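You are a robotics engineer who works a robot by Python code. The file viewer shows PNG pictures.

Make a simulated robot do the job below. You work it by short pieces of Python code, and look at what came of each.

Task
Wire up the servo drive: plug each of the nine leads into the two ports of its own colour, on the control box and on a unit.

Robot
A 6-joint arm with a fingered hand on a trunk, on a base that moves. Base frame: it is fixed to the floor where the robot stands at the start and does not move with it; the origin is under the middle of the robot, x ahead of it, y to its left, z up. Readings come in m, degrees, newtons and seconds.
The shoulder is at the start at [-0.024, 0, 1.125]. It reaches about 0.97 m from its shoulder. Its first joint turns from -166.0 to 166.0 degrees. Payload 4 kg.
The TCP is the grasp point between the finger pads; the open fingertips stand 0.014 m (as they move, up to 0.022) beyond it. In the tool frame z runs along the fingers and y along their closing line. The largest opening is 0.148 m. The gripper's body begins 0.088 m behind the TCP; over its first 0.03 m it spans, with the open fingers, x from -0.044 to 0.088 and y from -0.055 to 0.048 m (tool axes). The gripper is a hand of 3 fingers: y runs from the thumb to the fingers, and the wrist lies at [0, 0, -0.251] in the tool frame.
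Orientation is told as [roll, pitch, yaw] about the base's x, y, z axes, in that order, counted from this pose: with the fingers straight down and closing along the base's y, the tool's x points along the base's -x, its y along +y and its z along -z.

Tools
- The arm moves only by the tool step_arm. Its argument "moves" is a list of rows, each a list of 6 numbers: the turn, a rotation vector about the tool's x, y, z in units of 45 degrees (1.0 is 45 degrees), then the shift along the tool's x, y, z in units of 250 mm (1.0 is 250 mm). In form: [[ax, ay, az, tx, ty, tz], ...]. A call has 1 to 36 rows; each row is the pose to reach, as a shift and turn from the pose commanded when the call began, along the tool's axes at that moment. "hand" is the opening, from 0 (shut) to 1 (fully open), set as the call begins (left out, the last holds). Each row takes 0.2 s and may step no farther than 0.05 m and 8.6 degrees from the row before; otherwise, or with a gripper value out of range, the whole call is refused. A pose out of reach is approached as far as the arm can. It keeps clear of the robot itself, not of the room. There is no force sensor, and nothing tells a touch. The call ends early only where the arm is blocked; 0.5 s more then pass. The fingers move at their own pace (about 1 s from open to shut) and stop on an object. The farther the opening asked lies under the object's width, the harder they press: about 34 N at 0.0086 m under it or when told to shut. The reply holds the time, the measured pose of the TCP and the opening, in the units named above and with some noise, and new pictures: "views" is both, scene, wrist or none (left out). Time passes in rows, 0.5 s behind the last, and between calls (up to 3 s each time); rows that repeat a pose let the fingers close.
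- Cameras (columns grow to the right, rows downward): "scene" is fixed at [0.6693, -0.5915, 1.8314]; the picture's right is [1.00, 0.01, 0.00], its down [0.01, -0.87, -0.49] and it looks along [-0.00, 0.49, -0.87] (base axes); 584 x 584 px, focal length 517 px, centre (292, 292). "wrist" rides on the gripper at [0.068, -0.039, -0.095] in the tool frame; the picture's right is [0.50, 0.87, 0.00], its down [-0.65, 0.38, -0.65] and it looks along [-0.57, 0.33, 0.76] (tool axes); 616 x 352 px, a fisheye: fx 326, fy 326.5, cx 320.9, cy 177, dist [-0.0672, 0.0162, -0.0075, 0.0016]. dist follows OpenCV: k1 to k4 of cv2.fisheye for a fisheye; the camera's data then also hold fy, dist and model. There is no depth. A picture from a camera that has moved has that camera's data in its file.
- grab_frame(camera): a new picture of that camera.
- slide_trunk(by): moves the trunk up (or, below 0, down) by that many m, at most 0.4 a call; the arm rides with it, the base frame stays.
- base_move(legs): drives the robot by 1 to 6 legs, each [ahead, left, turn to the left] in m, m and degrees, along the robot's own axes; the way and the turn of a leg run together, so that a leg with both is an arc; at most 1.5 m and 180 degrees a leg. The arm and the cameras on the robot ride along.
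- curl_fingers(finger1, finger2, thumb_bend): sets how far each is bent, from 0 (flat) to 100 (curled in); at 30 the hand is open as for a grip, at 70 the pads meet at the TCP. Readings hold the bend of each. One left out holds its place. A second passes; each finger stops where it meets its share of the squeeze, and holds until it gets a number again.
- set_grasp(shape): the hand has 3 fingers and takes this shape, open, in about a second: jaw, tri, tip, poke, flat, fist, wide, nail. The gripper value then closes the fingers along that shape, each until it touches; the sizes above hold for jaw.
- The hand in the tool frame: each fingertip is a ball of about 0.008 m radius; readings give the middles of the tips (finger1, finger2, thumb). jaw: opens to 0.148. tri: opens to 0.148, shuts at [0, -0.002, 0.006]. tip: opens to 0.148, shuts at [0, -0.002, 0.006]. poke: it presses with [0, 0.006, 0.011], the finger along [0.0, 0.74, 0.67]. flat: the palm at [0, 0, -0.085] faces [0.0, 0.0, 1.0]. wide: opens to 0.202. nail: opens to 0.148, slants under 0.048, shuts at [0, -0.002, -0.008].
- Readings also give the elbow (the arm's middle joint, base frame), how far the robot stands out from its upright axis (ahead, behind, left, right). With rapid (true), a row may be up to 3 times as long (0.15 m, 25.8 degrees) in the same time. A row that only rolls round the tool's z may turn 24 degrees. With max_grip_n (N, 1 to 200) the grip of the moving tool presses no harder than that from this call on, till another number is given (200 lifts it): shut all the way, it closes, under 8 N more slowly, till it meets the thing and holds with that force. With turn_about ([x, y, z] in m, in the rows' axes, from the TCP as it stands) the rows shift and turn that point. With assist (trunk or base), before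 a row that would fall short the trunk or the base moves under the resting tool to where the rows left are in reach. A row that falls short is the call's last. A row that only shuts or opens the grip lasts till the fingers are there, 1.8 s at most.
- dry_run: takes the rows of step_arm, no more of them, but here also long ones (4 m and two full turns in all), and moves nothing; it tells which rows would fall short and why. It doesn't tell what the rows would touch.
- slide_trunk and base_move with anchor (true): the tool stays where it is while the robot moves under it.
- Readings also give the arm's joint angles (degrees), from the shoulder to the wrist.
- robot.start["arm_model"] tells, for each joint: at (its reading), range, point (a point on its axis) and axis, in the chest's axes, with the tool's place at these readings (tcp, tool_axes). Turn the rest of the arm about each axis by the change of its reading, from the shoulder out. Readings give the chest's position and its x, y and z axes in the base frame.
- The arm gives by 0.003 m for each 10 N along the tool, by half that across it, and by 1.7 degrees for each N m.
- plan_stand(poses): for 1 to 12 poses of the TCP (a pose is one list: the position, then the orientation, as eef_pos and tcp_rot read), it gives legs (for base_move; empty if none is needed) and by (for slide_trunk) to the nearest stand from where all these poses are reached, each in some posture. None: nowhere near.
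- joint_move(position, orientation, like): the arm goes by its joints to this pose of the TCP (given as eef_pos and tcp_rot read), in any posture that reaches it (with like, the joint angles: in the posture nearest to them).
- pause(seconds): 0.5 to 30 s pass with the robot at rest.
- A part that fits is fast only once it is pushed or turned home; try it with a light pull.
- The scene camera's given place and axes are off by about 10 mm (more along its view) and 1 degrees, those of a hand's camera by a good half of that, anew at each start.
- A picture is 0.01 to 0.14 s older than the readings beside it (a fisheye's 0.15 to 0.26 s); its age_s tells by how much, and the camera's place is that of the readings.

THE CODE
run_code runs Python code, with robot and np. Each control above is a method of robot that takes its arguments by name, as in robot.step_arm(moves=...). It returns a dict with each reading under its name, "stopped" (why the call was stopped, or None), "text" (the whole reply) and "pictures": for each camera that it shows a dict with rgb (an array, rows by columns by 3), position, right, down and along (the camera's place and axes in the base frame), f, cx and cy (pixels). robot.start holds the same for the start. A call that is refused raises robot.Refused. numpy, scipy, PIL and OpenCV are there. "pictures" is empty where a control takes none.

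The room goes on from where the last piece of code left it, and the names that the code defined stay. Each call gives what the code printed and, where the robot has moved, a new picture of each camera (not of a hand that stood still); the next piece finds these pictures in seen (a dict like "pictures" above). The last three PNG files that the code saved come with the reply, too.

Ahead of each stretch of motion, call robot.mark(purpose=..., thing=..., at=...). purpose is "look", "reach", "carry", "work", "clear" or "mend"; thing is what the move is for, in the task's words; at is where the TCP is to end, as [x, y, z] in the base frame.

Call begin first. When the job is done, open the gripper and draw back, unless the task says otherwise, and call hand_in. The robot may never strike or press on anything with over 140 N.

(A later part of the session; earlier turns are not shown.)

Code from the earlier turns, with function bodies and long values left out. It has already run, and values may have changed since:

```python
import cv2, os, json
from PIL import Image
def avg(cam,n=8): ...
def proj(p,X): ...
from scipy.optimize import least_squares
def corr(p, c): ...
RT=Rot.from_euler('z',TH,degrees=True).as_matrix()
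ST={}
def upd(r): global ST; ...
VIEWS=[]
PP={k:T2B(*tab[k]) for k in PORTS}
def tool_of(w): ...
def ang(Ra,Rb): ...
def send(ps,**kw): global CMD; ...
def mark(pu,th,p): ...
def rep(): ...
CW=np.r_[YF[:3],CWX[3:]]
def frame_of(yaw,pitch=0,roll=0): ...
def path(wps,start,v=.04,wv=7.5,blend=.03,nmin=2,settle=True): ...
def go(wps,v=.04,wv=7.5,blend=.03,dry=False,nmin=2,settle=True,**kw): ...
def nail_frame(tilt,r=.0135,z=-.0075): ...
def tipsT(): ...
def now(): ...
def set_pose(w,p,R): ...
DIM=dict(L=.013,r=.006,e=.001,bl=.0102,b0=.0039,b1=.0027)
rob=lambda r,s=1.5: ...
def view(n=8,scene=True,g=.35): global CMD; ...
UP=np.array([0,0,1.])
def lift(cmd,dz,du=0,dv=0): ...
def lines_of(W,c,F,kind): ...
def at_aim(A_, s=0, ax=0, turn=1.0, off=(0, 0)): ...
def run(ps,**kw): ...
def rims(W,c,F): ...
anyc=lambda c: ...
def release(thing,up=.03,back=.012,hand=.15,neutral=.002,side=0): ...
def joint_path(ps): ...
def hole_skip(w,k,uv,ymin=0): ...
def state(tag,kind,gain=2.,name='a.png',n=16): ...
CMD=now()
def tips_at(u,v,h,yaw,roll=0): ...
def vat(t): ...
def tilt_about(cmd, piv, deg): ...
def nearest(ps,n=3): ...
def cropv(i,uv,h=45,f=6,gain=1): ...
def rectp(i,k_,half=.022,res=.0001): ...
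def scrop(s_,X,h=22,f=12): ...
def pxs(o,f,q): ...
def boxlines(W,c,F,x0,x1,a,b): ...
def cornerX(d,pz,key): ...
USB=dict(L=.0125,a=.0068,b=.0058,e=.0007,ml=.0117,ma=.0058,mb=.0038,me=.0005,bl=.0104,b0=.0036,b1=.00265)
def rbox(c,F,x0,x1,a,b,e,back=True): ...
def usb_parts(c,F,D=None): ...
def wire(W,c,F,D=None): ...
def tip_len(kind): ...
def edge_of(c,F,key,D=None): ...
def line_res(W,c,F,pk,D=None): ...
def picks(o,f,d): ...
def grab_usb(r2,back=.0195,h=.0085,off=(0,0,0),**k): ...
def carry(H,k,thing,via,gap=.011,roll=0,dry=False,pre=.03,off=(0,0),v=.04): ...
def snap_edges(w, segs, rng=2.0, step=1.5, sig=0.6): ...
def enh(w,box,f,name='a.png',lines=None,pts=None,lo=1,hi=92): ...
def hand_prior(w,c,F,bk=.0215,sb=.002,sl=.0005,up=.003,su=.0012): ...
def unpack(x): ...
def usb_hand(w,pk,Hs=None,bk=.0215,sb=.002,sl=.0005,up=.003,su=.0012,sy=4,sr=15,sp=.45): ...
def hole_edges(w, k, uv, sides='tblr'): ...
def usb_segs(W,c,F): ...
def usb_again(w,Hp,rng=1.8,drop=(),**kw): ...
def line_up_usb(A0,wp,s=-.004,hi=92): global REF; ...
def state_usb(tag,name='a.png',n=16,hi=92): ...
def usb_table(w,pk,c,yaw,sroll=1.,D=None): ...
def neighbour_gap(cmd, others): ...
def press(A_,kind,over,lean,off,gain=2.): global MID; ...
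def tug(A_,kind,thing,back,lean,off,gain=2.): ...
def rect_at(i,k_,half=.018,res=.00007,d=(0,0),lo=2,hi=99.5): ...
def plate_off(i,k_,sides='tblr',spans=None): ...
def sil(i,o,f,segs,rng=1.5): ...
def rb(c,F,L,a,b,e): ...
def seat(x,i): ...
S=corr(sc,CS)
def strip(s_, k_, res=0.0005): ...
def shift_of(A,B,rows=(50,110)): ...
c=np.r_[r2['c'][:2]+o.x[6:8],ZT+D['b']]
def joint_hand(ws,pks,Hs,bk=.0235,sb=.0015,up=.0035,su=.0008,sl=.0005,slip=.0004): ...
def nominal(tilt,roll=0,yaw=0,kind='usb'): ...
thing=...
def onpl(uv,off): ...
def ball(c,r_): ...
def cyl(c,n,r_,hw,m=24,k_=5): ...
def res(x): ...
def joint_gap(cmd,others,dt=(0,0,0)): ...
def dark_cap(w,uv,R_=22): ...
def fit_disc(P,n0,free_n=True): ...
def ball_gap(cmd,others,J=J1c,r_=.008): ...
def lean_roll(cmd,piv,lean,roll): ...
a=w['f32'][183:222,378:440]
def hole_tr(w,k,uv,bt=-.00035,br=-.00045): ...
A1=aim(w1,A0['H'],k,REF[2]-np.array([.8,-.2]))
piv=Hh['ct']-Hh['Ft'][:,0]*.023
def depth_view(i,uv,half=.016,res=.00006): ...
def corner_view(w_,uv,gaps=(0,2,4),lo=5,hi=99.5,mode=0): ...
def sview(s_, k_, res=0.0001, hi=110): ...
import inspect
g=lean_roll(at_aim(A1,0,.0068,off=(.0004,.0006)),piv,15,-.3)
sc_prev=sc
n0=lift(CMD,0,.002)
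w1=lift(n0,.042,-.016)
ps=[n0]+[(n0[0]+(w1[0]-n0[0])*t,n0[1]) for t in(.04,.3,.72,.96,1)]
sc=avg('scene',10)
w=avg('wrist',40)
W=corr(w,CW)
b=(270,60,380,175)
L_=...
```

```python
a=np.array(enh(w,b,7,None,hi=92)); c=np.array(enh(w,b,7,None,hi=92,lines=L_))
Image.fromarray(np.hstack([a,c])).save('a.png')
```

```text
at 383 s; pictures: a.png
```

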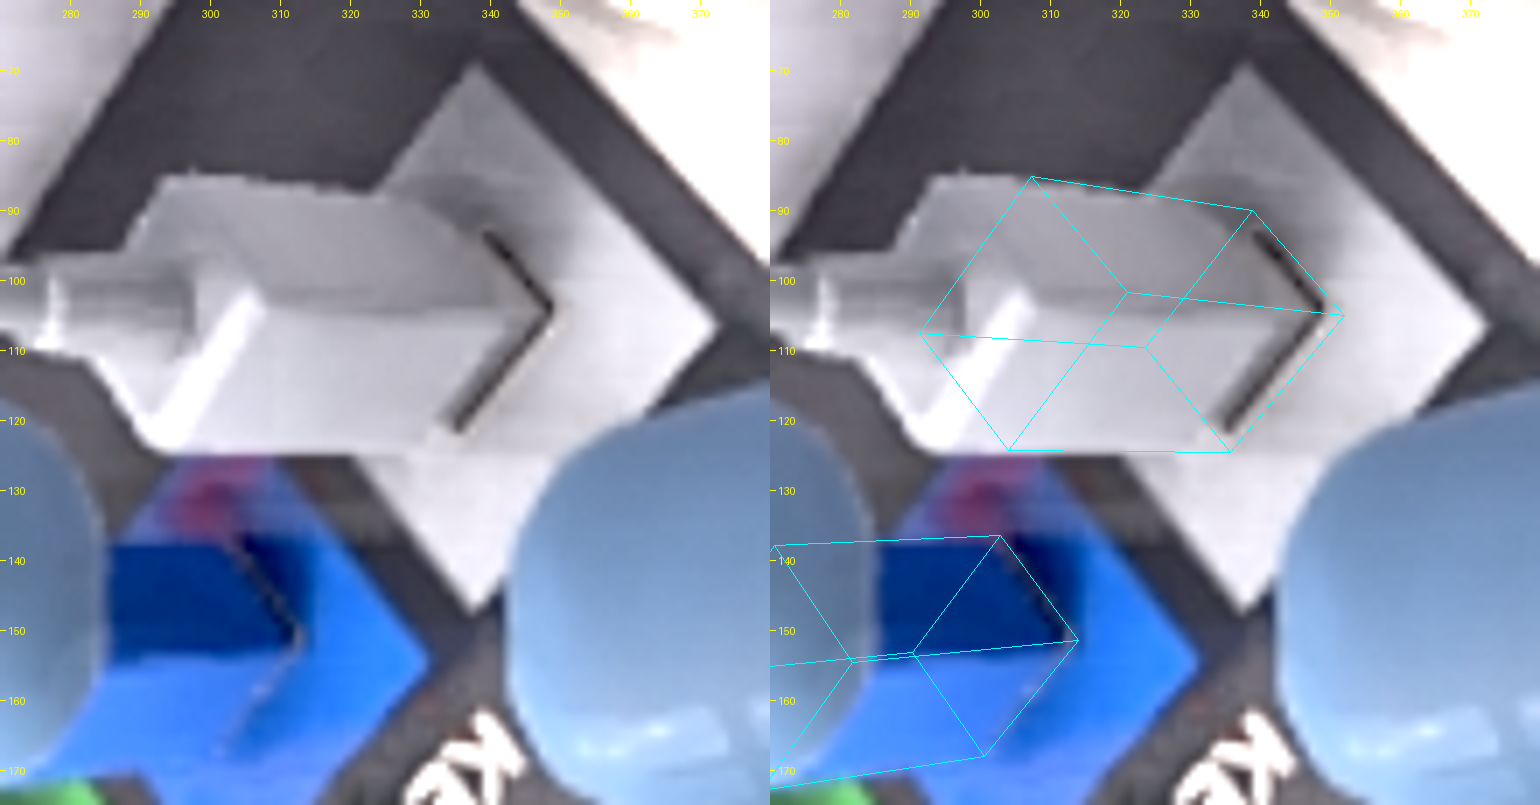

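```python
im=enh(w,(270,75,360,135),16,'a.png',hi=96,lo=15)
```

```text
at 383 s; pictures: a.png
```

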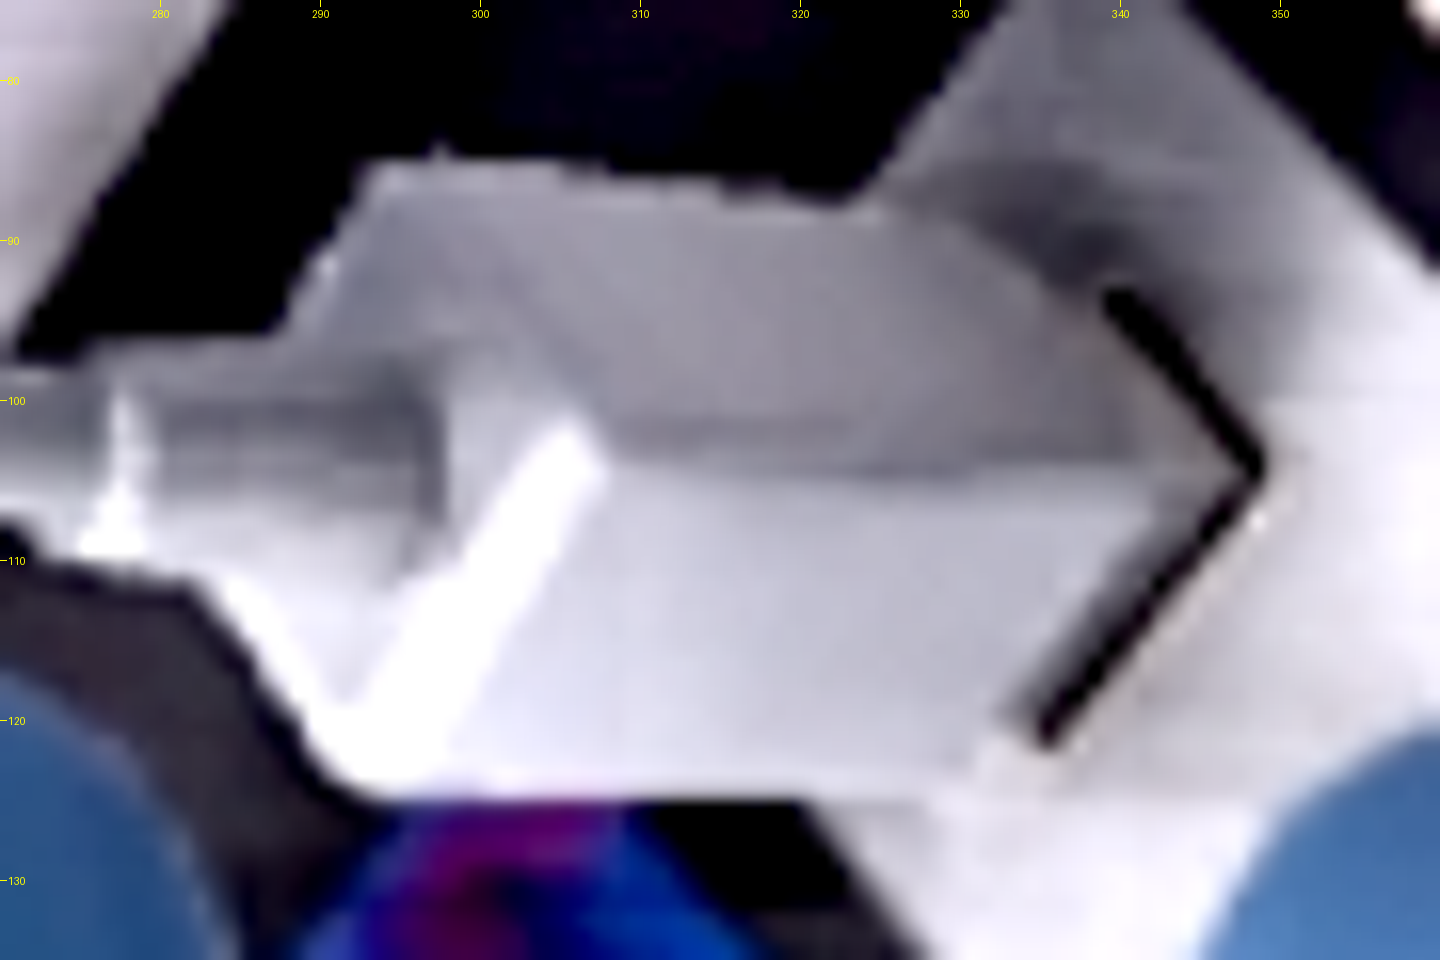

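```python
pk=picks((270,75),16,{0:[(420,158),(560,162),(700,177),(830,200),(350,195),(320,250),(293,305),(235,625),(270,672),(310,735),(420,800),(600,800),(780,800),(900,803),(1145,525),(1100,580),(1040,660),(1005,715),(1115,385)],1:[(110,340),(250,335),(70,570),(170,581)],'b*++':[(650,455),(850,470),(1050,475)]})
def cf(x):
    F=frame_of(x[3]*1000,x[4]*1000,x[5]*1000); return PP['c_grey']+x[1]*RT[:,1]+x[2]*UP-(x[0]+USB['L'])*F[:,0],F
o=least_squares(lambda x:np.r_[rob(line_res(W,*cf(x),pk)/.5,1.5),x[1:3]/.0005,x[3:]*1000/4],np.zeros(6),x_scale=.001); print((o.x*1000).round(2),line_res(W,*cf(o.x),pk).round(1))
cov=np.linalg.inv(o.jac.T@o.jac); print(np.sqrt(np.diag(cov))*1000)
enh(w,(270,75,360,135),16,'a.png',hi=96,lo=15,lines=wire(W,*cf(o.x)))
print((W['position']-PP['c_grey'])@RT)
# the same check on the other seated plugs in view
b=(325,10,420,100); L2=rims(W,PP['c_wh']-RT[:,0]*DIM['L'],frame_of(0)) if True else None
enh(w,b,10,'b.png',hi=98,lines=lines_of(W,PP['c_wh']-RT[:,0]*DIM['L'],frame_of(0),'barrel')[:2])
```

```text
[6.71 0.28 0.96 3.26 3.8  1.73] [ 0.8  1.6  1.8  1.4  1.8  1.5  1.   0.1 -0.2 -0.2  0.6  0.5  0.3  0.4
  0.1  0.1  0.3  0.7  1.   1.4  1.3  0.5  0.3 -0.8 -0.6  0.2]
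[0.86209022 0.35755383 0.34320018 1.26033474 1.45266526 1.14491574]
[-0.13660941  0.06269614  0.07692785]
at 383 s; pictures: a.png, b.png
```

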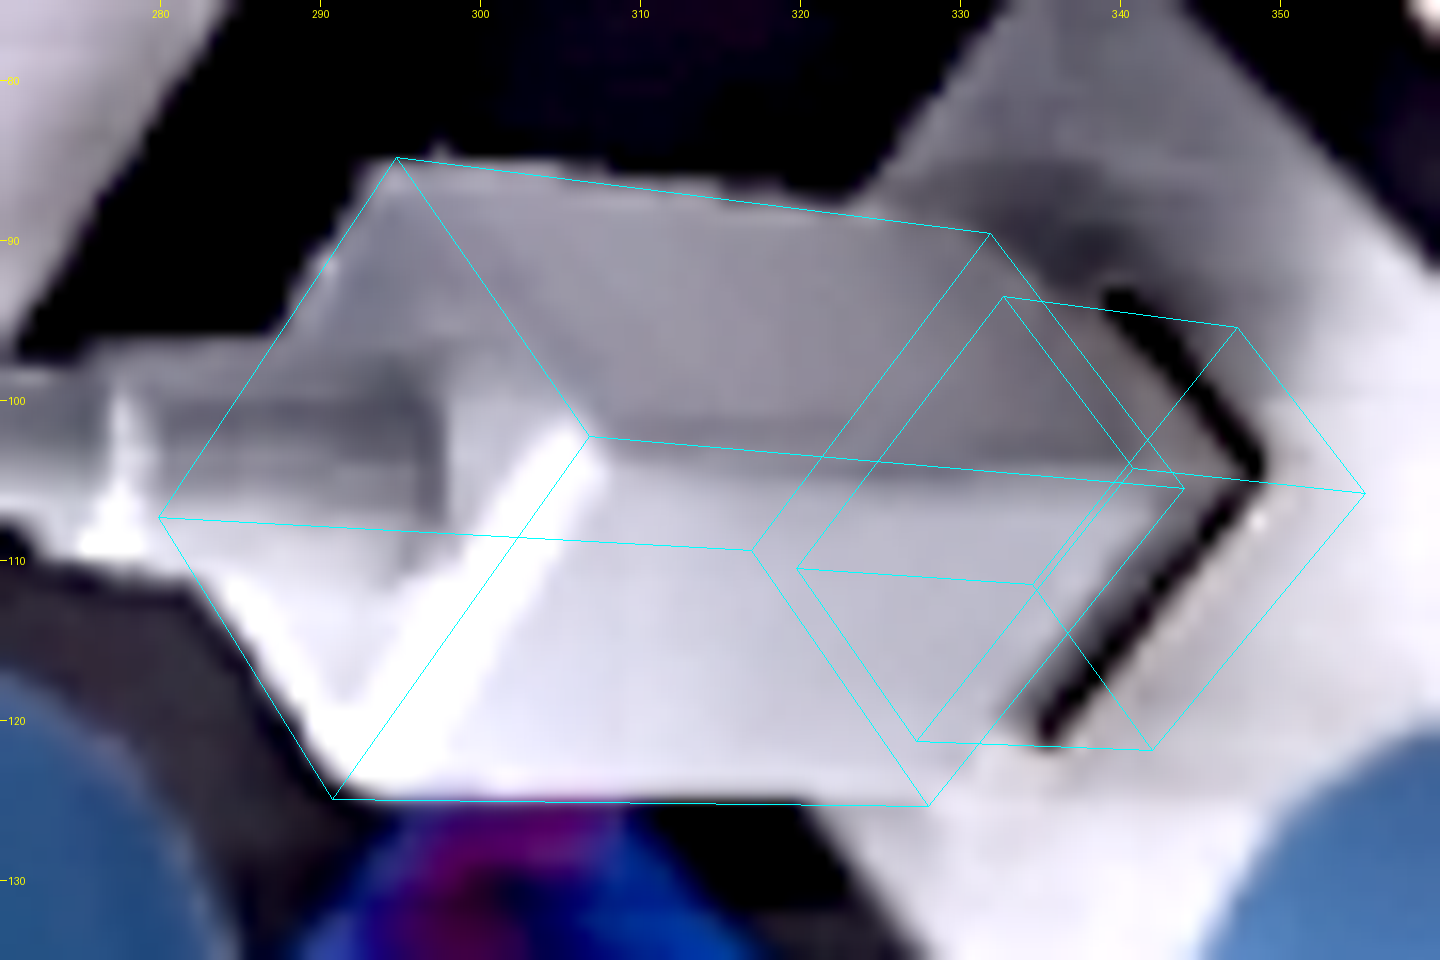

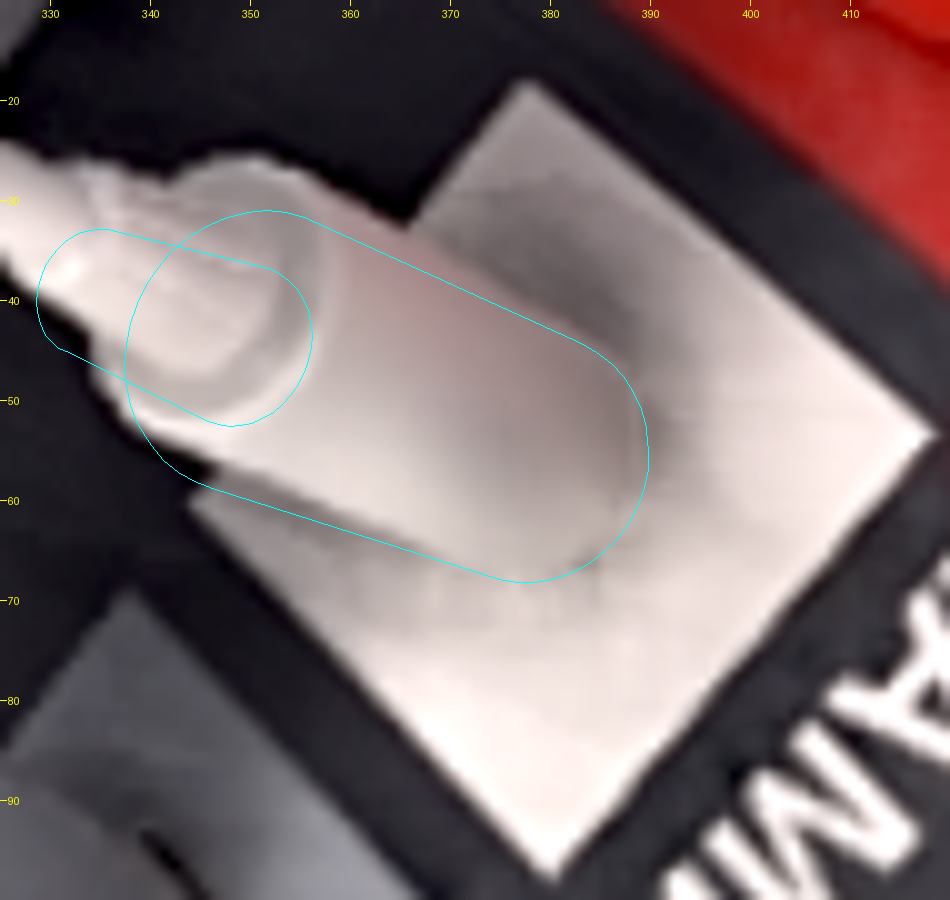

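```python
GREYFIT=cf(o.x); w_grey_gap=w
def sview2(s_,k_,res=.00015,lo=20,hi=170,dz=.006):
    a,b=np.meshgrid(np.arange(-.02,.02,res),np.arange(-.012,.05,res)); X=PP[k_]+dz*UP-a.reshape(-1,1)*RT[:,1]-b.reshape(-1,1)*RT[:,0]
    q=proj(S,X).reshape(*a.shape,2).astype(np.float32)-.5; im=np.ascontiguousarray(np.clip((cv2.remap(s_['f32'].astype(np.float32),q[...,0],q[...,1],cv2.INTER_CUBIC)-lo)/(hi-lo),0,1)*255).astype(np.uint8)
    for t in (0,.0247): y=int((t+.012)/res); cv2.line(im,(0,y),(40,y),(255,255,0)); cv2.line(im,(226,y),(266,y),(255,255,0))
    return im
sc=avg('scene',20)
Image.fromarray(np.hstack([sview2(sc,q) for q in ['u_grey','c_bl','u_bl','u_red','c_green','c_pur']])).save('a.png')
for i in range(len(VIEWS)-22,len(VIEWS)):
    w_=VIEWS[i][0]; W_=corr(w_,CW); print(i,(W_['position']@RT).round(3),proj(W_,PP['u_grey']).round(0),w_['st']['bend'] if 'st' in w_ else None)
```

```text
150 [ 0.494 -0.108  0.892] [[258. 383.]] [77.0, 74.0, 100.0]
151 [ 0.495 -0.11   0.898] [[257. 377.]] [70.0, 73.0, 100.0]
152 [ 0.479 -0.094  0.926] [[231. 353.]] [70.0, 70.0, 100.0]
153 [ 0.496 -0.132  0.889] [[253. 376.]] [77.0, 77.0, 100.0]
154 [0.709 0.095 0.926] [[422. 202.]] [77.0, 77.0, 100.0]
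155 [0.731 0.099 0.932] [[406. 197.]] [77.0, 77.0, 100.0]
156 [0.739 0.099 0.929] [[398. 199.]] [78.0, 77.0, 100.0]
157 [0.749 0.099 0.926] [[370. 191.]] [80.0, 79.0, 100.0]
158 [0.74  0.098 0.926] [[384. 191.]] [77.0, 77.0, 100.0]
159 [ 0.661 -0.32   0.919] [[-609. -208.]] [69.0, 69.0, 100.0]
160 [ 0.656 -0.312  0.881] [[-838. -191.]] [77.0, 77.0, 100.0]
161 [ 0.708 -0.092  0.914] [[645. -68.]] [77.0, 77.0, 100.0]
162 [ 0.718 -0.095  0.919] [[633. -77.]] [77.0, 77.0, 100.0]
163 [ 0.727 -0.097  0.918] [[635. -89.]] [77.0, 78.0, 100.0]
164 [ 0.722 -0.097  0.909] [[627. -96.]] [78.0, 78.0, 100.0]
165 [ 0.723 -0.097  0.902] [[ 618. -109.]] [79.0, 79.0, 100.0]
166 [ 0.728 -0.098  0.901] [[ 613. -120.]] [80.0, 80.0, 100.0]
167 [ 0.728 -0.098  0.901] [[ 612. -121.]] [80.0, 80.0, 100.0]
168 [ 0.729 -0.097  0.901] [[ 612. -121.]] [80.0, 80.0, 100.0]
169 [ 0.721 -0.097  0.899] [[ 614. -110.]] [78.0, 78.0, 100.0]
170 [ 0.72  -0.097  0.899] [[ 614. -108.]] [77.0, 77.0, 100.0]
171 [ 0.704 -0.098  0.94 ] [[ 547. -131.]] [69.0, 69.0, 58.0]
at 383 s; pictures: a.png
```

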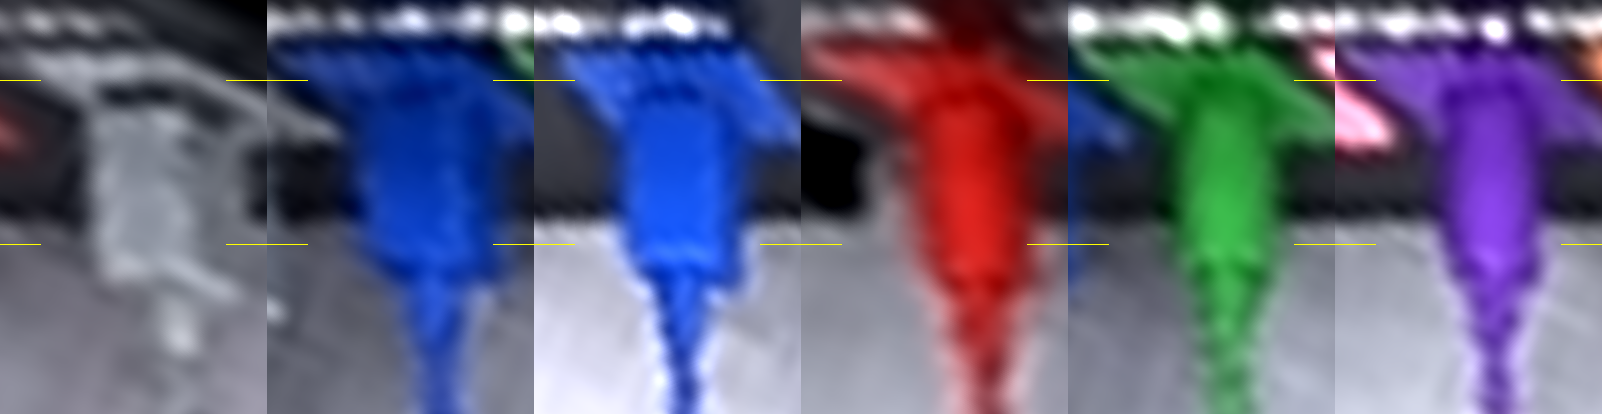

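```python
ims=[]
for i in (156,157,158):
    w_=VIEWS[i][0]; W_=corr(w_,CW); c_=proj(W_,PP['u_grey'])[0]; b=(int(c_[0])-35,int(c_[1])-35,int(c_[0])+35,int(c_[1])+35)
    a=np.array(enh(w_,b,8,None,hi=92)); c=np.array(enh(w_,b,8,None,hi=92,lines=boxlines(W_,PP['u_grey']-RT[:,0]*USB['L'],frame_of(0),-USB['L'],USB['L'],USB['a'],USB['b'])))
    ims.append(np.vstack([a,c])); p,R=tool_of(w_); print(i,((PP['u_grey']-RT[:,0]*USB['L']-(p+R@np.array(w_['st']['fingertips'][:2]).mean(0)))@RT*1000).round(1))
Image.fromarray(np.hstack(ims)).save('a.png')
for i in range(120,150):
    w_=VIEWS[i][0]; W_=corr(w_,CW); print(i,(W_['position']@RT).round(3),proj(W_,PP['u_bl']).round(0),proj(W_,PP['c_bl']).round(0),w_['st']['bend'] if 'st' in w_ else None)
```

```text
156 [29.2 -0.4 -1.5]
157 [21.7 -0.  -3.1]
158 [23.3  0.3 -3.7]
120 [ 0.733 -0.393  0.944] [[396. 197.]] [[ 571. -136.]] [76.0, 77.0, 100.0]
121 [ 0.738 -0.392  0.943] [[382. 195.]] [[ 565. -143.]] [77.0, 78.0, 100.0]
122 [ 0.742 -0.393  0.939] [[367. 189.]] [[ 555. -154.]] [78.0, 79.0, 100.0]
123 [ 0.74  -0.394  0.937] [[365. 185.]] [[ 555. -155.]] [78.0, 79.0, 100.0]
124 [ 0.735 -0.393  0.938] [[375. 188.]] [[ 560. -148.]] [76.0, 77.0, 100.0]
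125 [ 0.732 -0.392  0.937] [[380. 191.]] [[ 562. -144.]] [76.0, 76.0, 100.0]
126 [ 0.565 -0.332  0.935] [[ 26. 327.]] [[272. 320.]] [70.0, 69.0, 96.0]
127 [ 0.564 -0.296  0.911] [[-12. 345.]] [[234. 352.]] [70.0, 69.0, 100.0]
128 [ 0.576 -0.296  0.886] [[-35. 343.]] [[221. 360.]] [76.0, 76.0, 100.0]
129 [ 0.708 -0.131  0.922] [[228. 331.]] [[419. 205.]] [76.0, 76.0, 100.0]
130 [ 0.723 -0.128  0.928] [[218. 329.]] [[400. 199.]] [76.0, 76.0, 100.0]
131 [ 0.733 -0.13   0.925] [[209. 330.]] [[391. 197.]] [76.0, 77.0, 100.0]
132 [ 0.742 -0.129  0.919] [[194. 326.]] [[365. 188.]] [78.0, 78.0, 100.0]
133 [ 0.732 -0.129  0.92 ] [[202. 326.]] [[377. 189.]] [76.0, 76.0, 100.0]
134 [ 0.664 -0.295  0.911] [[668. -90.]] [[ 285. -699.]] [69.0, 69.0, 100.0]
135 [ 0.654 -0.298  0.891] [[698. -81.]] [[ 348. -878.]] [77.0, 77.0, 100.0]
136 [ 0.713 -0.466  0.922] [[554.  48.]] [[ 670. -155.]] [77.0, 77.0, 100.0]
137 [ 0.731 -0.464  0.932] [[548.  36.]] [[ 666. -172.]] [77.0, 77.0, 100.0]
138 [ 0.738 -0.466  0.929] [[552.  28.]] [[ 669. -180.]] [77.0, 77.0, 100.0]
139 [ 0.746 -0.465  0.923] [[531.   3.]] [[ 657. -200.]] [78.0, 78.0, 100.0]
140 [ 0.741 -0.465  0.923] [[537.  10.]] [[ 660. -193.]] [77.0, 77.0, 100.0]
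141 [ 0.521 -0.196  0.931] [[-70. 315.]] [[111. 348.]] [69.0, 70.0, 100.0]
142 [ 0.532 -0.202  0.89 ] [[-66. 353.]] [[130. 387.]] [77.0, 77.0, 100.0]
143 [ 0.72  -0.229  0.924] [[286. 295.]] [[587.  49.]] [77.0, 77.0, 100.0]
144 [ 0.731 -0.227  0.926] [[277. 297.]] [[583.  40.]] [77.0, 77.0, 100.0]
145 [ 0.739 -0.23   0.925] [[269. 299.]] [[585.  27.]] [77.0, 77.0, 100.0]
146 [ 0.747 -0.228  0.918] [[249. 294.]] [[567.  -0.]] [78.0, 78.0, 100.0]
147 [ 0.741 -0.228  0.918] [[256. 293.]] [[569.   8.]] [77.0, 77.0, 100.0]
148 [ 0.741 -0.229  0.918] [[257. 293.]] [[571.   7.]] [76.0, 76.0, 100.0]
149 [ 0.484 -0.094  0.927] [[-92. 316.]] [[ 41. 354.]] [69.0, 69.0, 95.0]
at 383 s; pictures: a.png
```

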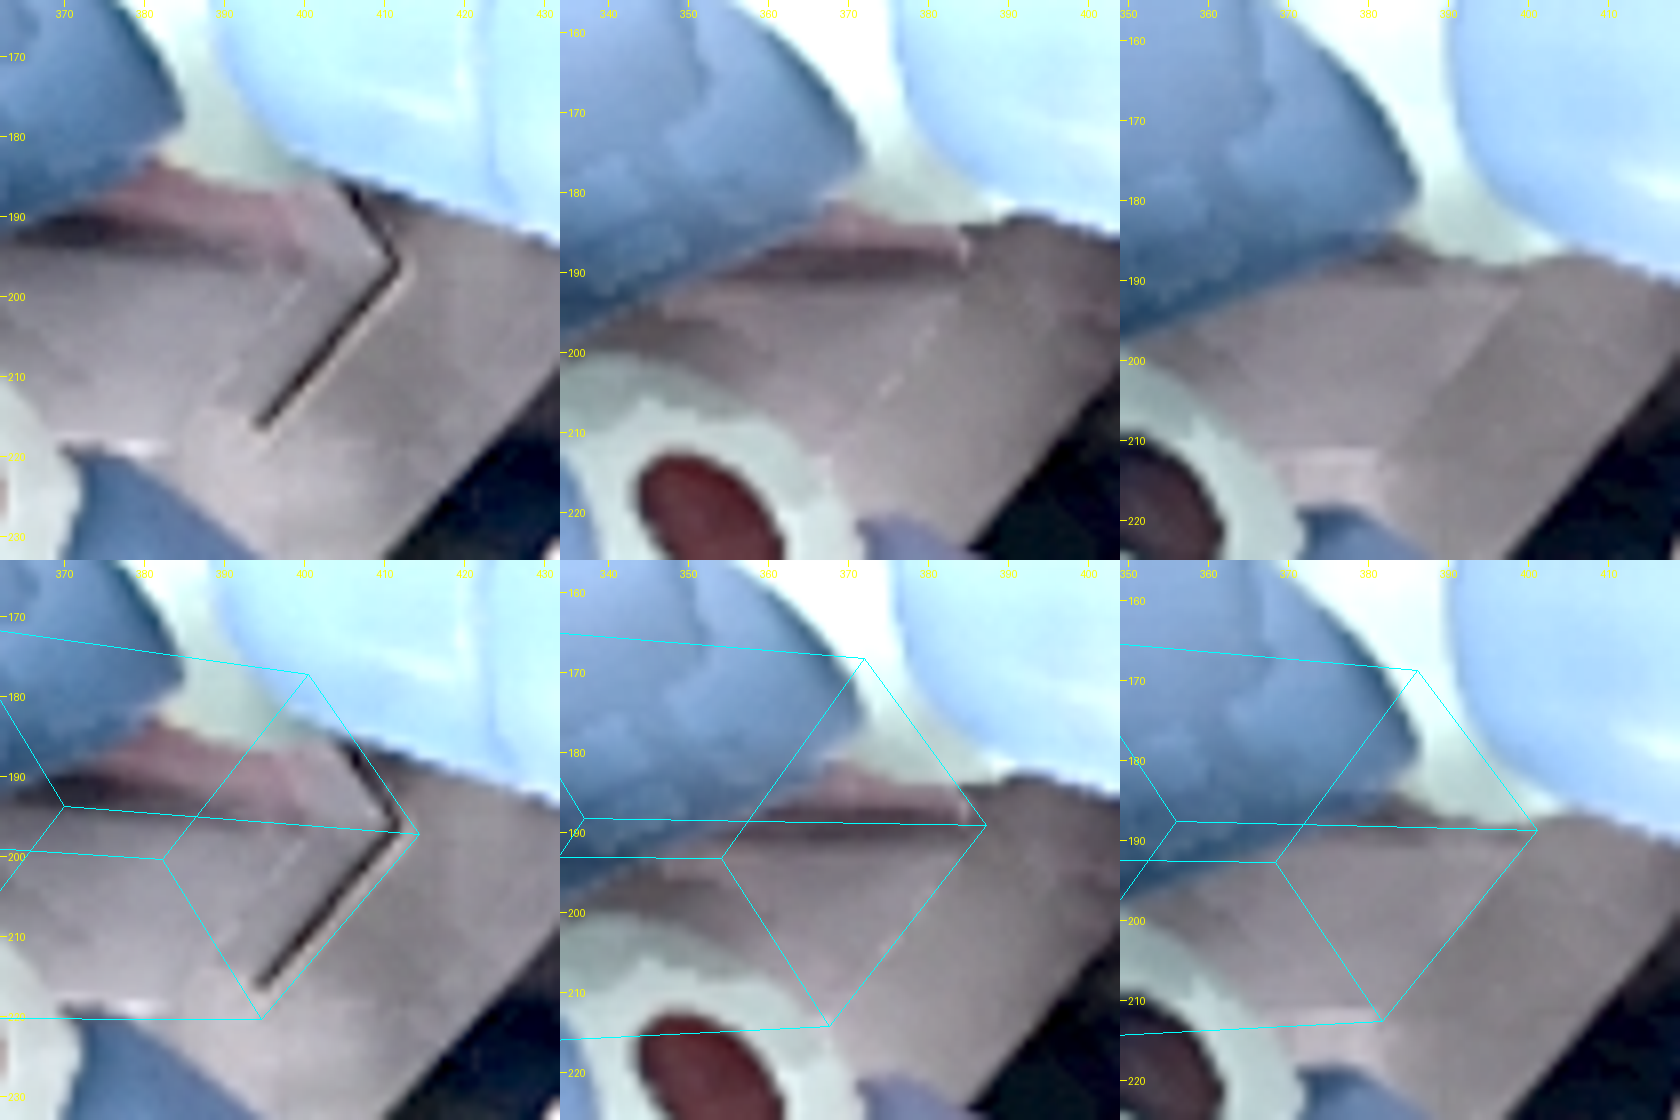

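```python
Rm=CMD[1]; tipm=np.array([0,.005,.0045])
def tips_cmd(s,y,z,k_='c_grey',R_=None):
    R_=Rm if R_ is None else R_
    return PP[k_]-s*RT[:,0]+y*RT[:,1]+z*UP-R_@tipm,R_
c_,F_=GREYFIT; boot=c_-F_[:,0]*(USB['L']+.009); print('boot',((boot-PP['c_grey'])@RT*1000).round(1))
g=tips_cmd(.043,-.001,.0008); print((g[0]-CMD[0])@RT*1000, (Rm.T@RT).round(2))
mark('mend',thing,g[0])
upd(robot.curl_fingers(finger1=65,finger2=65,thumb_bend=100)); rep(); print(tipsT())
```

```text
boot [-40.2  -2.   -1.7]
[ -4.82115567  -0.59483105 -32.64911609] [[-0.04  1.   -0.04]
 [ 0.75  0.06  0.66]
 [ 0.66 -0.   -0.75]]
tcp(T) [ 0.7969 -0.1608  0.8975] err mm [0.7 0.1 0.7] deg [ 0.12  0.02 -0.18] q [-14.9, 14.4, 0.0, 112.7, -84.6, 12.1, 90.5] bend [65.0, 66.0, 100.0] tips [[0.0143, 0.0085, 0.0058], [-0.0137, 0.008, 0.006], [0.0001, 0.0281, -0.0379]]
[[0.8065, -0.1461, 0.0782], [0.8074, -0.1741, 0.0788]]
at 384 s; pictures: scene, wrist
```

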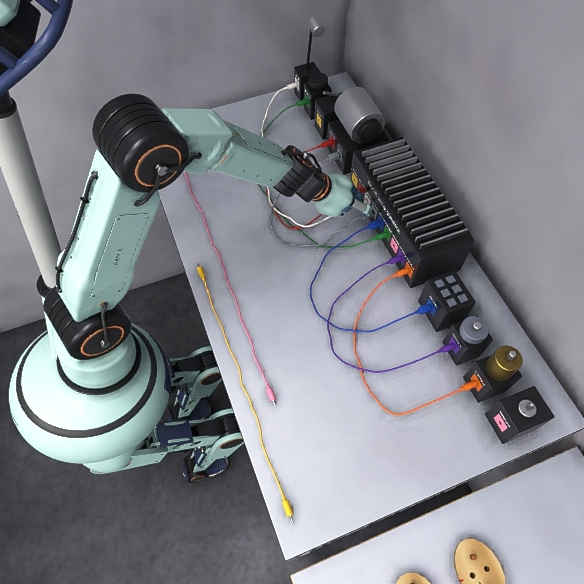

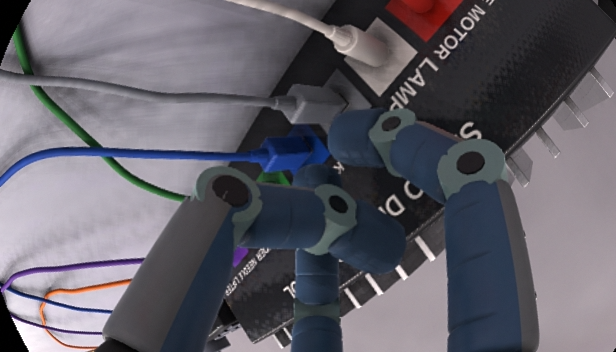

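```python
vi,w,sc=view(20,False); W=corr(w,CW)
b=(245,70,365,180); L_=[]
for q in ['c_bl']: L_+=boxlines(W,PP[q]-RT[:,0]*USB['L'],frame_of(0),-USB['L'],USB['L'],USB['a'],USB['b'])
L_+=boxlines(W,*GREYFIT,-USB['L'],USB['L'],USB['a'],USB['b'])
enh(w,b,9,'b.png',lines=L_)
Rm=RT@nail_frame(41)[1].T; print(ang(Rm,CMD[1]),(Rm.T@RT).round(2))
g=tips_cmd(.0435,-.0013,.0005); ps=path([lift(g,.016,-.001),g],CMD,.011,2,.008,4); joint_path(ps)
run(ps); vi,w,sc=view(20,True); rep(); p,R=now(); print([((p+R@np.array(t)-PP['c_grey'])@RT*1000).round(1).tolist() for t in ST['fingertips'][:2]])
W=corr(w,CW); enh(w,(270,120,420,230),9,'a.png',lines=boxlines(W,*GREYFIT,-USB['L'],USB['L'],USB['a'],USB['b']))
```

```text
3.290508164223785 [[-0.    1.    0.  ]
 [ 0.75  0.    0.66]
 [ 0.66 -0.   -0.75]]
min |j5| 12 max step [0. 1. 1. 7. 0. 8.] range [ -15.   15.  113. -108.   12.   94.] [-15.  17. 115. -88.  12. 117.] err 0.0
tcp(T) [ 0.7906 -0.1616  0.8638] err mm [-0.2 -0.  -0.1] deg [-0.16 -0.19  0.26] q [-14.6, 17.4, 0.0, 115.0, -109.1, 12.2, 118.1] bend [65.0, 65.0, 100.0] tips [[0.0154, 0.009, 0.006], [-0.0146, 0.0084, 0.0062], [0.0001, 0.0281, -0.0379]]
[[-39.9, 14.1, 1.9], [-40.0, -15.9, 1.4]]
at 386 s; pictures: scene, wrist, b.png, a.png
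```

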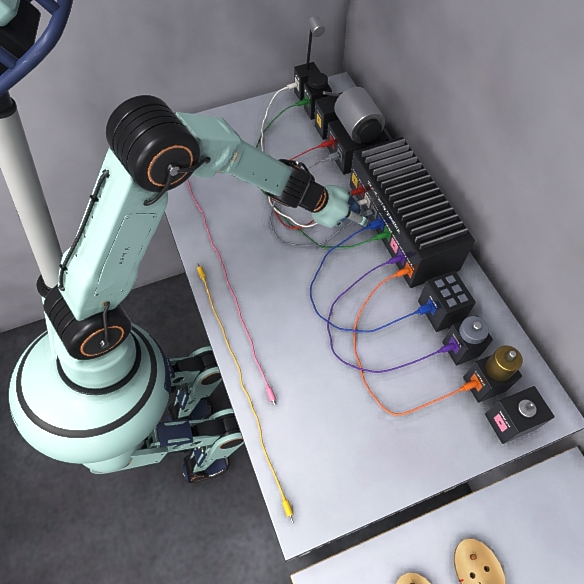

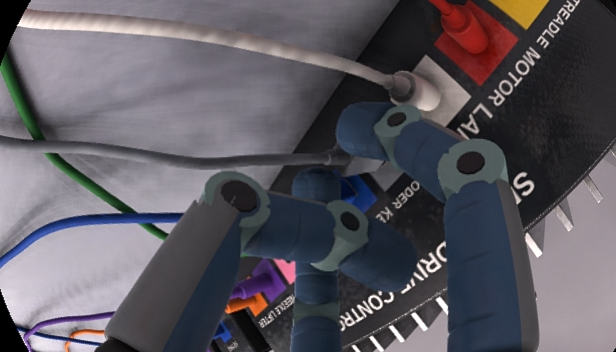

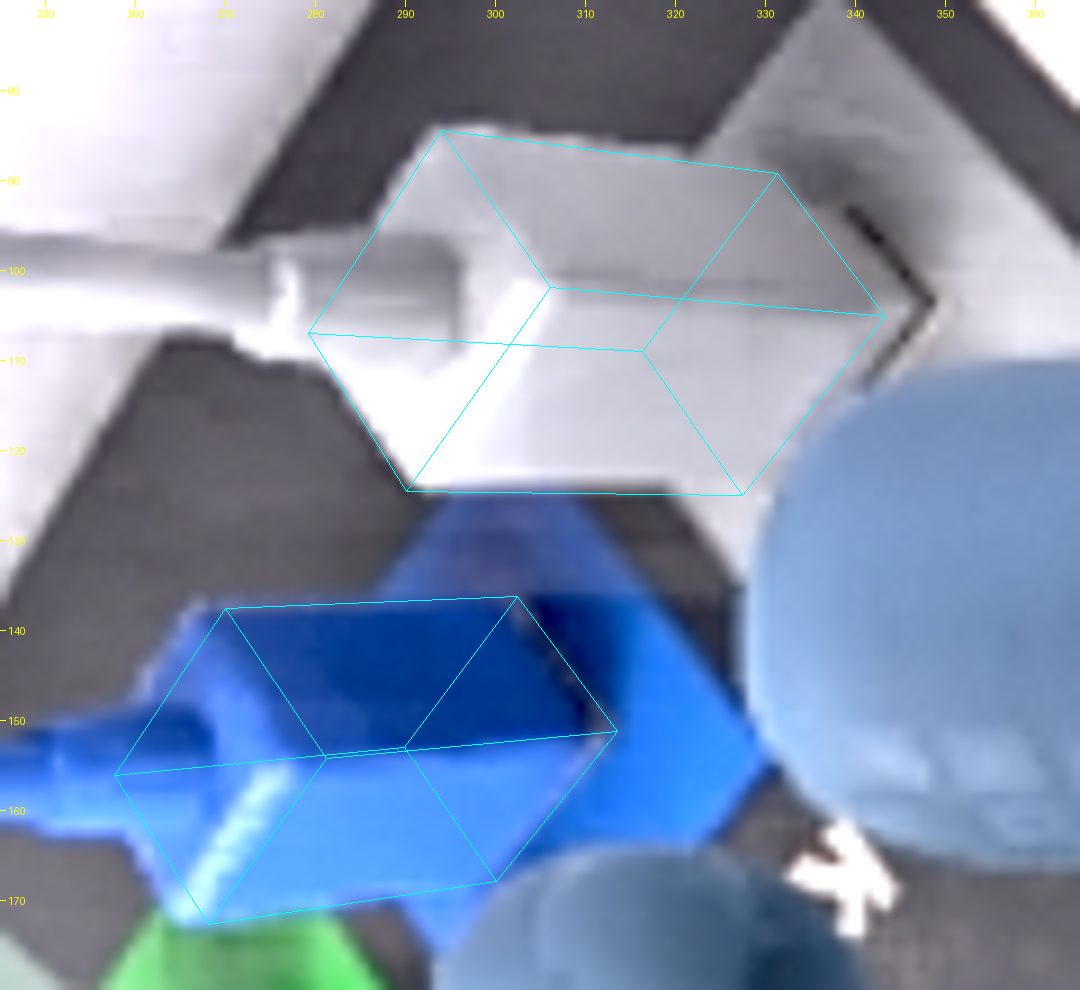

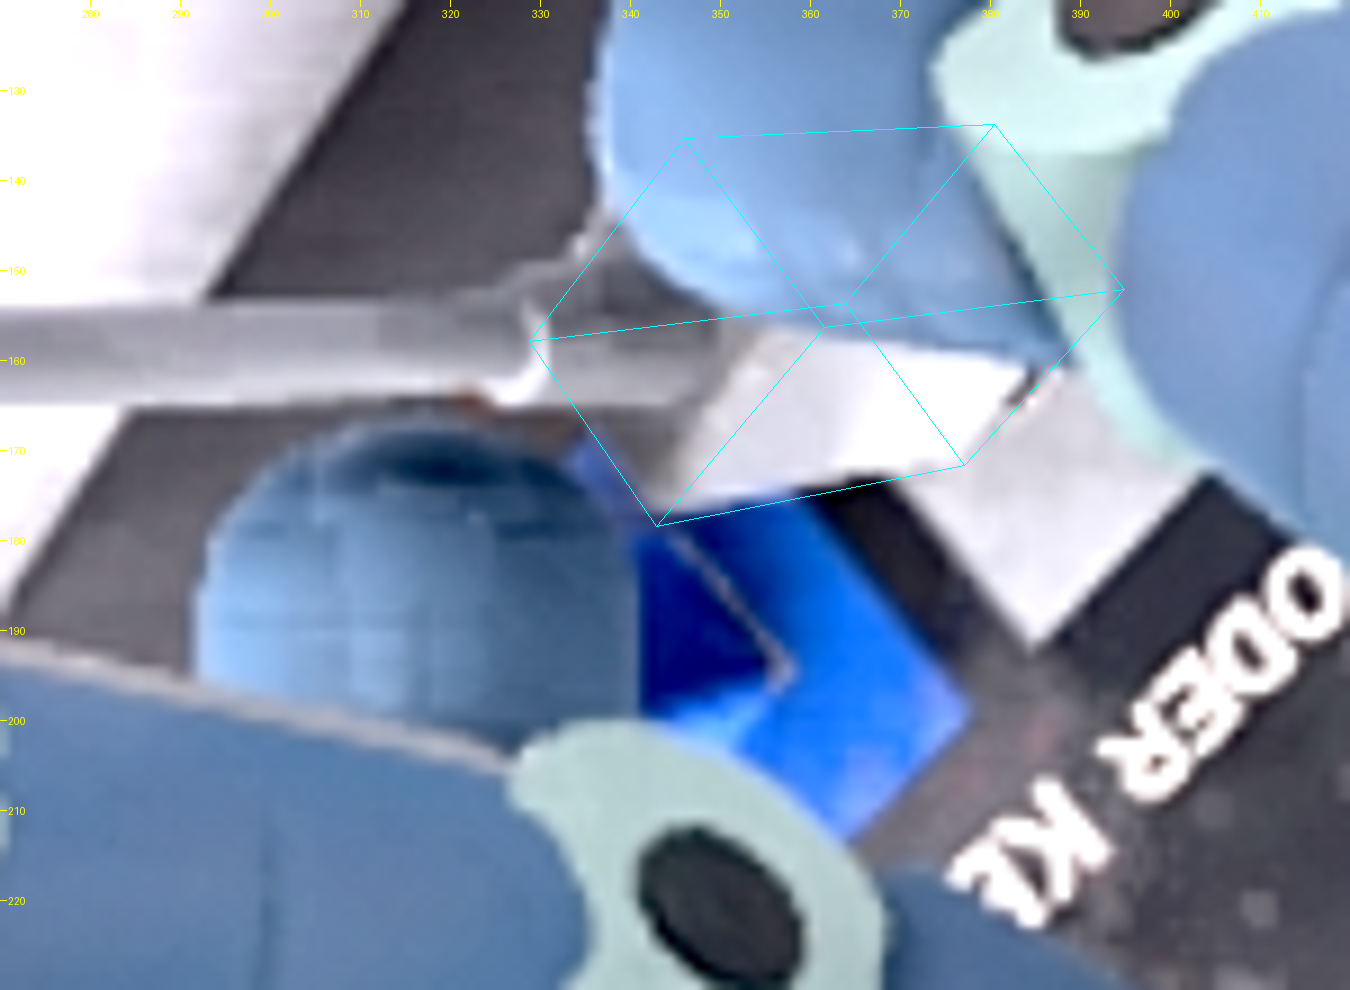

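```python
upd(robot.curl_fingers(finger1=71,finger2=71)); vi,w,sc=view(20,True); rep(); p,R=now()
print([((p+R@np.array(t)-PP['c_grey'])@RT*1000).round(1).tolist() for t in ST['fingertips'][:2]])
W=corr(w,CW); enh(w,(270,110,420,220),9,'a.png',lines=boxlines(W,*GREYFIT,-USB['L'],USB['L'],USB['a'],USB['b']))
```

```text
tcp(T) [ 0.7916 -0.1619  0.8643] err mm [ 0.5 -0.2  0.3] deg [-0.06 -0.17  0.14] q [-14.6, 17.4, 0.0, 114.9, -109.3, 12.3, 118.3] bend [69.0, 70.0, 100.0] tips [[0.0085, 0.0032, 0.0062], [-0.0069, 0.0027, 0.0064], [0.0003, 0.0276, -0.0399]]
[[-43.1, 6.9, -1.6], [-43.2, -8.5, -2.0]]
at 387 s; pictures: scene, wrist, a.png
```

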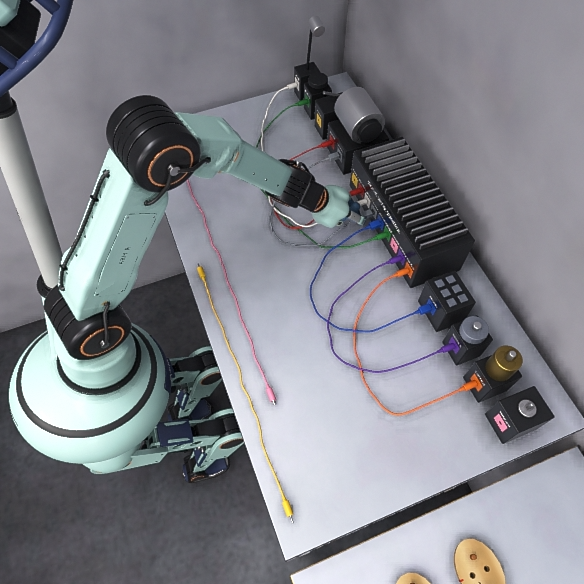

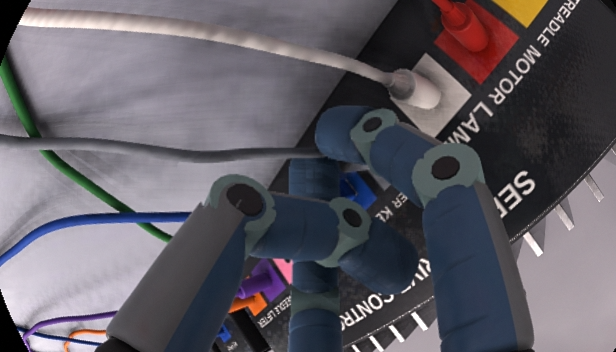

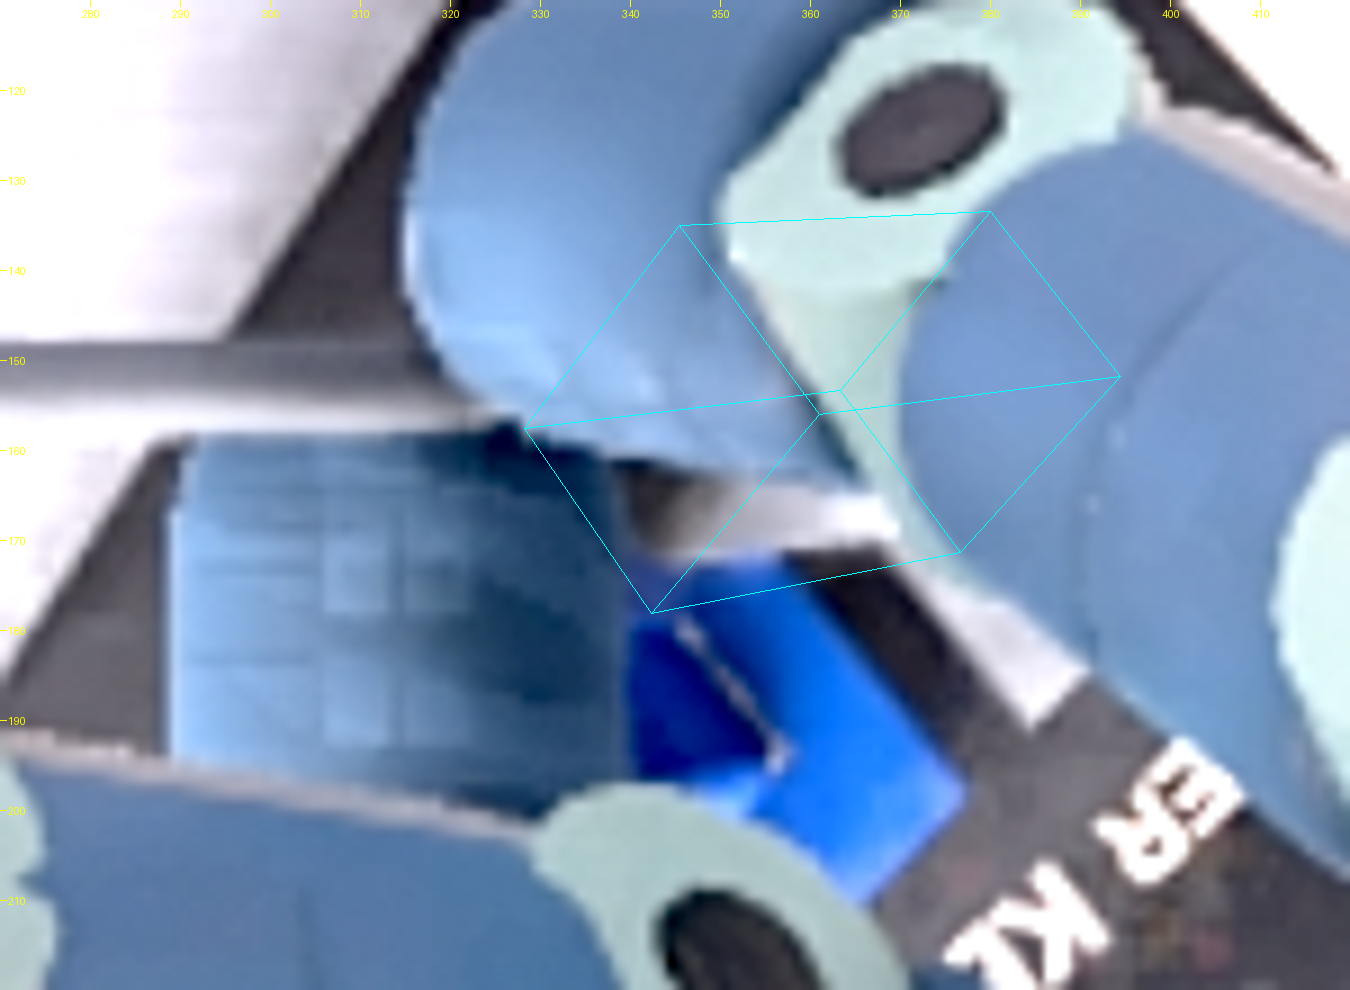

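```python
G0=CMD
def gp(du,dz=.0024,dv=.0005): return lift(G0,dz,du,dv)
mark('work',thing,gp(.015)[0]); go([gp(.002,.002),gp(.0135)],v=.003,blend=.002,nmin=5)
def grey_state(name='a.png'):
    vi,w,sc=view(20,True,None); rep(); p,R=now(); print([((p+R@np.array(t)-PP['c_grey'])@RT*1000).round(1).tolist() for t in ST['fingertips'][:2]])
    W=corr(w,CW); enh(w,(270,110,420,220),9,name,lines=boxlines(W,PP['c_grey']-RT[:,0]*USB['L'],frame_of(0),-USB['L'],USB['L'],USB['a'],USB['b'])); sc=avg('scene',10)
    Image.fromarray(np.hstack([sview2(sc,q,hi=120) for q in ['c_wh','c_grey','c_bl','u_grey']])).save('b.png'); return w,sc
w,sc=grey_state()
```

```text
tcp(T) [ 0.7974 -0.1617  0.8657] err mm [-7.2 -0.5 -0.7] deg [-0.12  0.25  0.16] q [-14.4, 18.1, 0.0, 113.0, -102.1, 11.5, 110.9] bend [70.0, 70.0, 100.0] tips [[0.0087, 0.0012, 0.0051], [-0.0081, 0.0014, 0.0048], [0.0003, 0.0276, -0.0399]]
[[-39.5, 7.3, -0.7], [-39.5, -9.5, -0.3]]
at 389 s; pictures: scene, wrist, a.png, b.png
```

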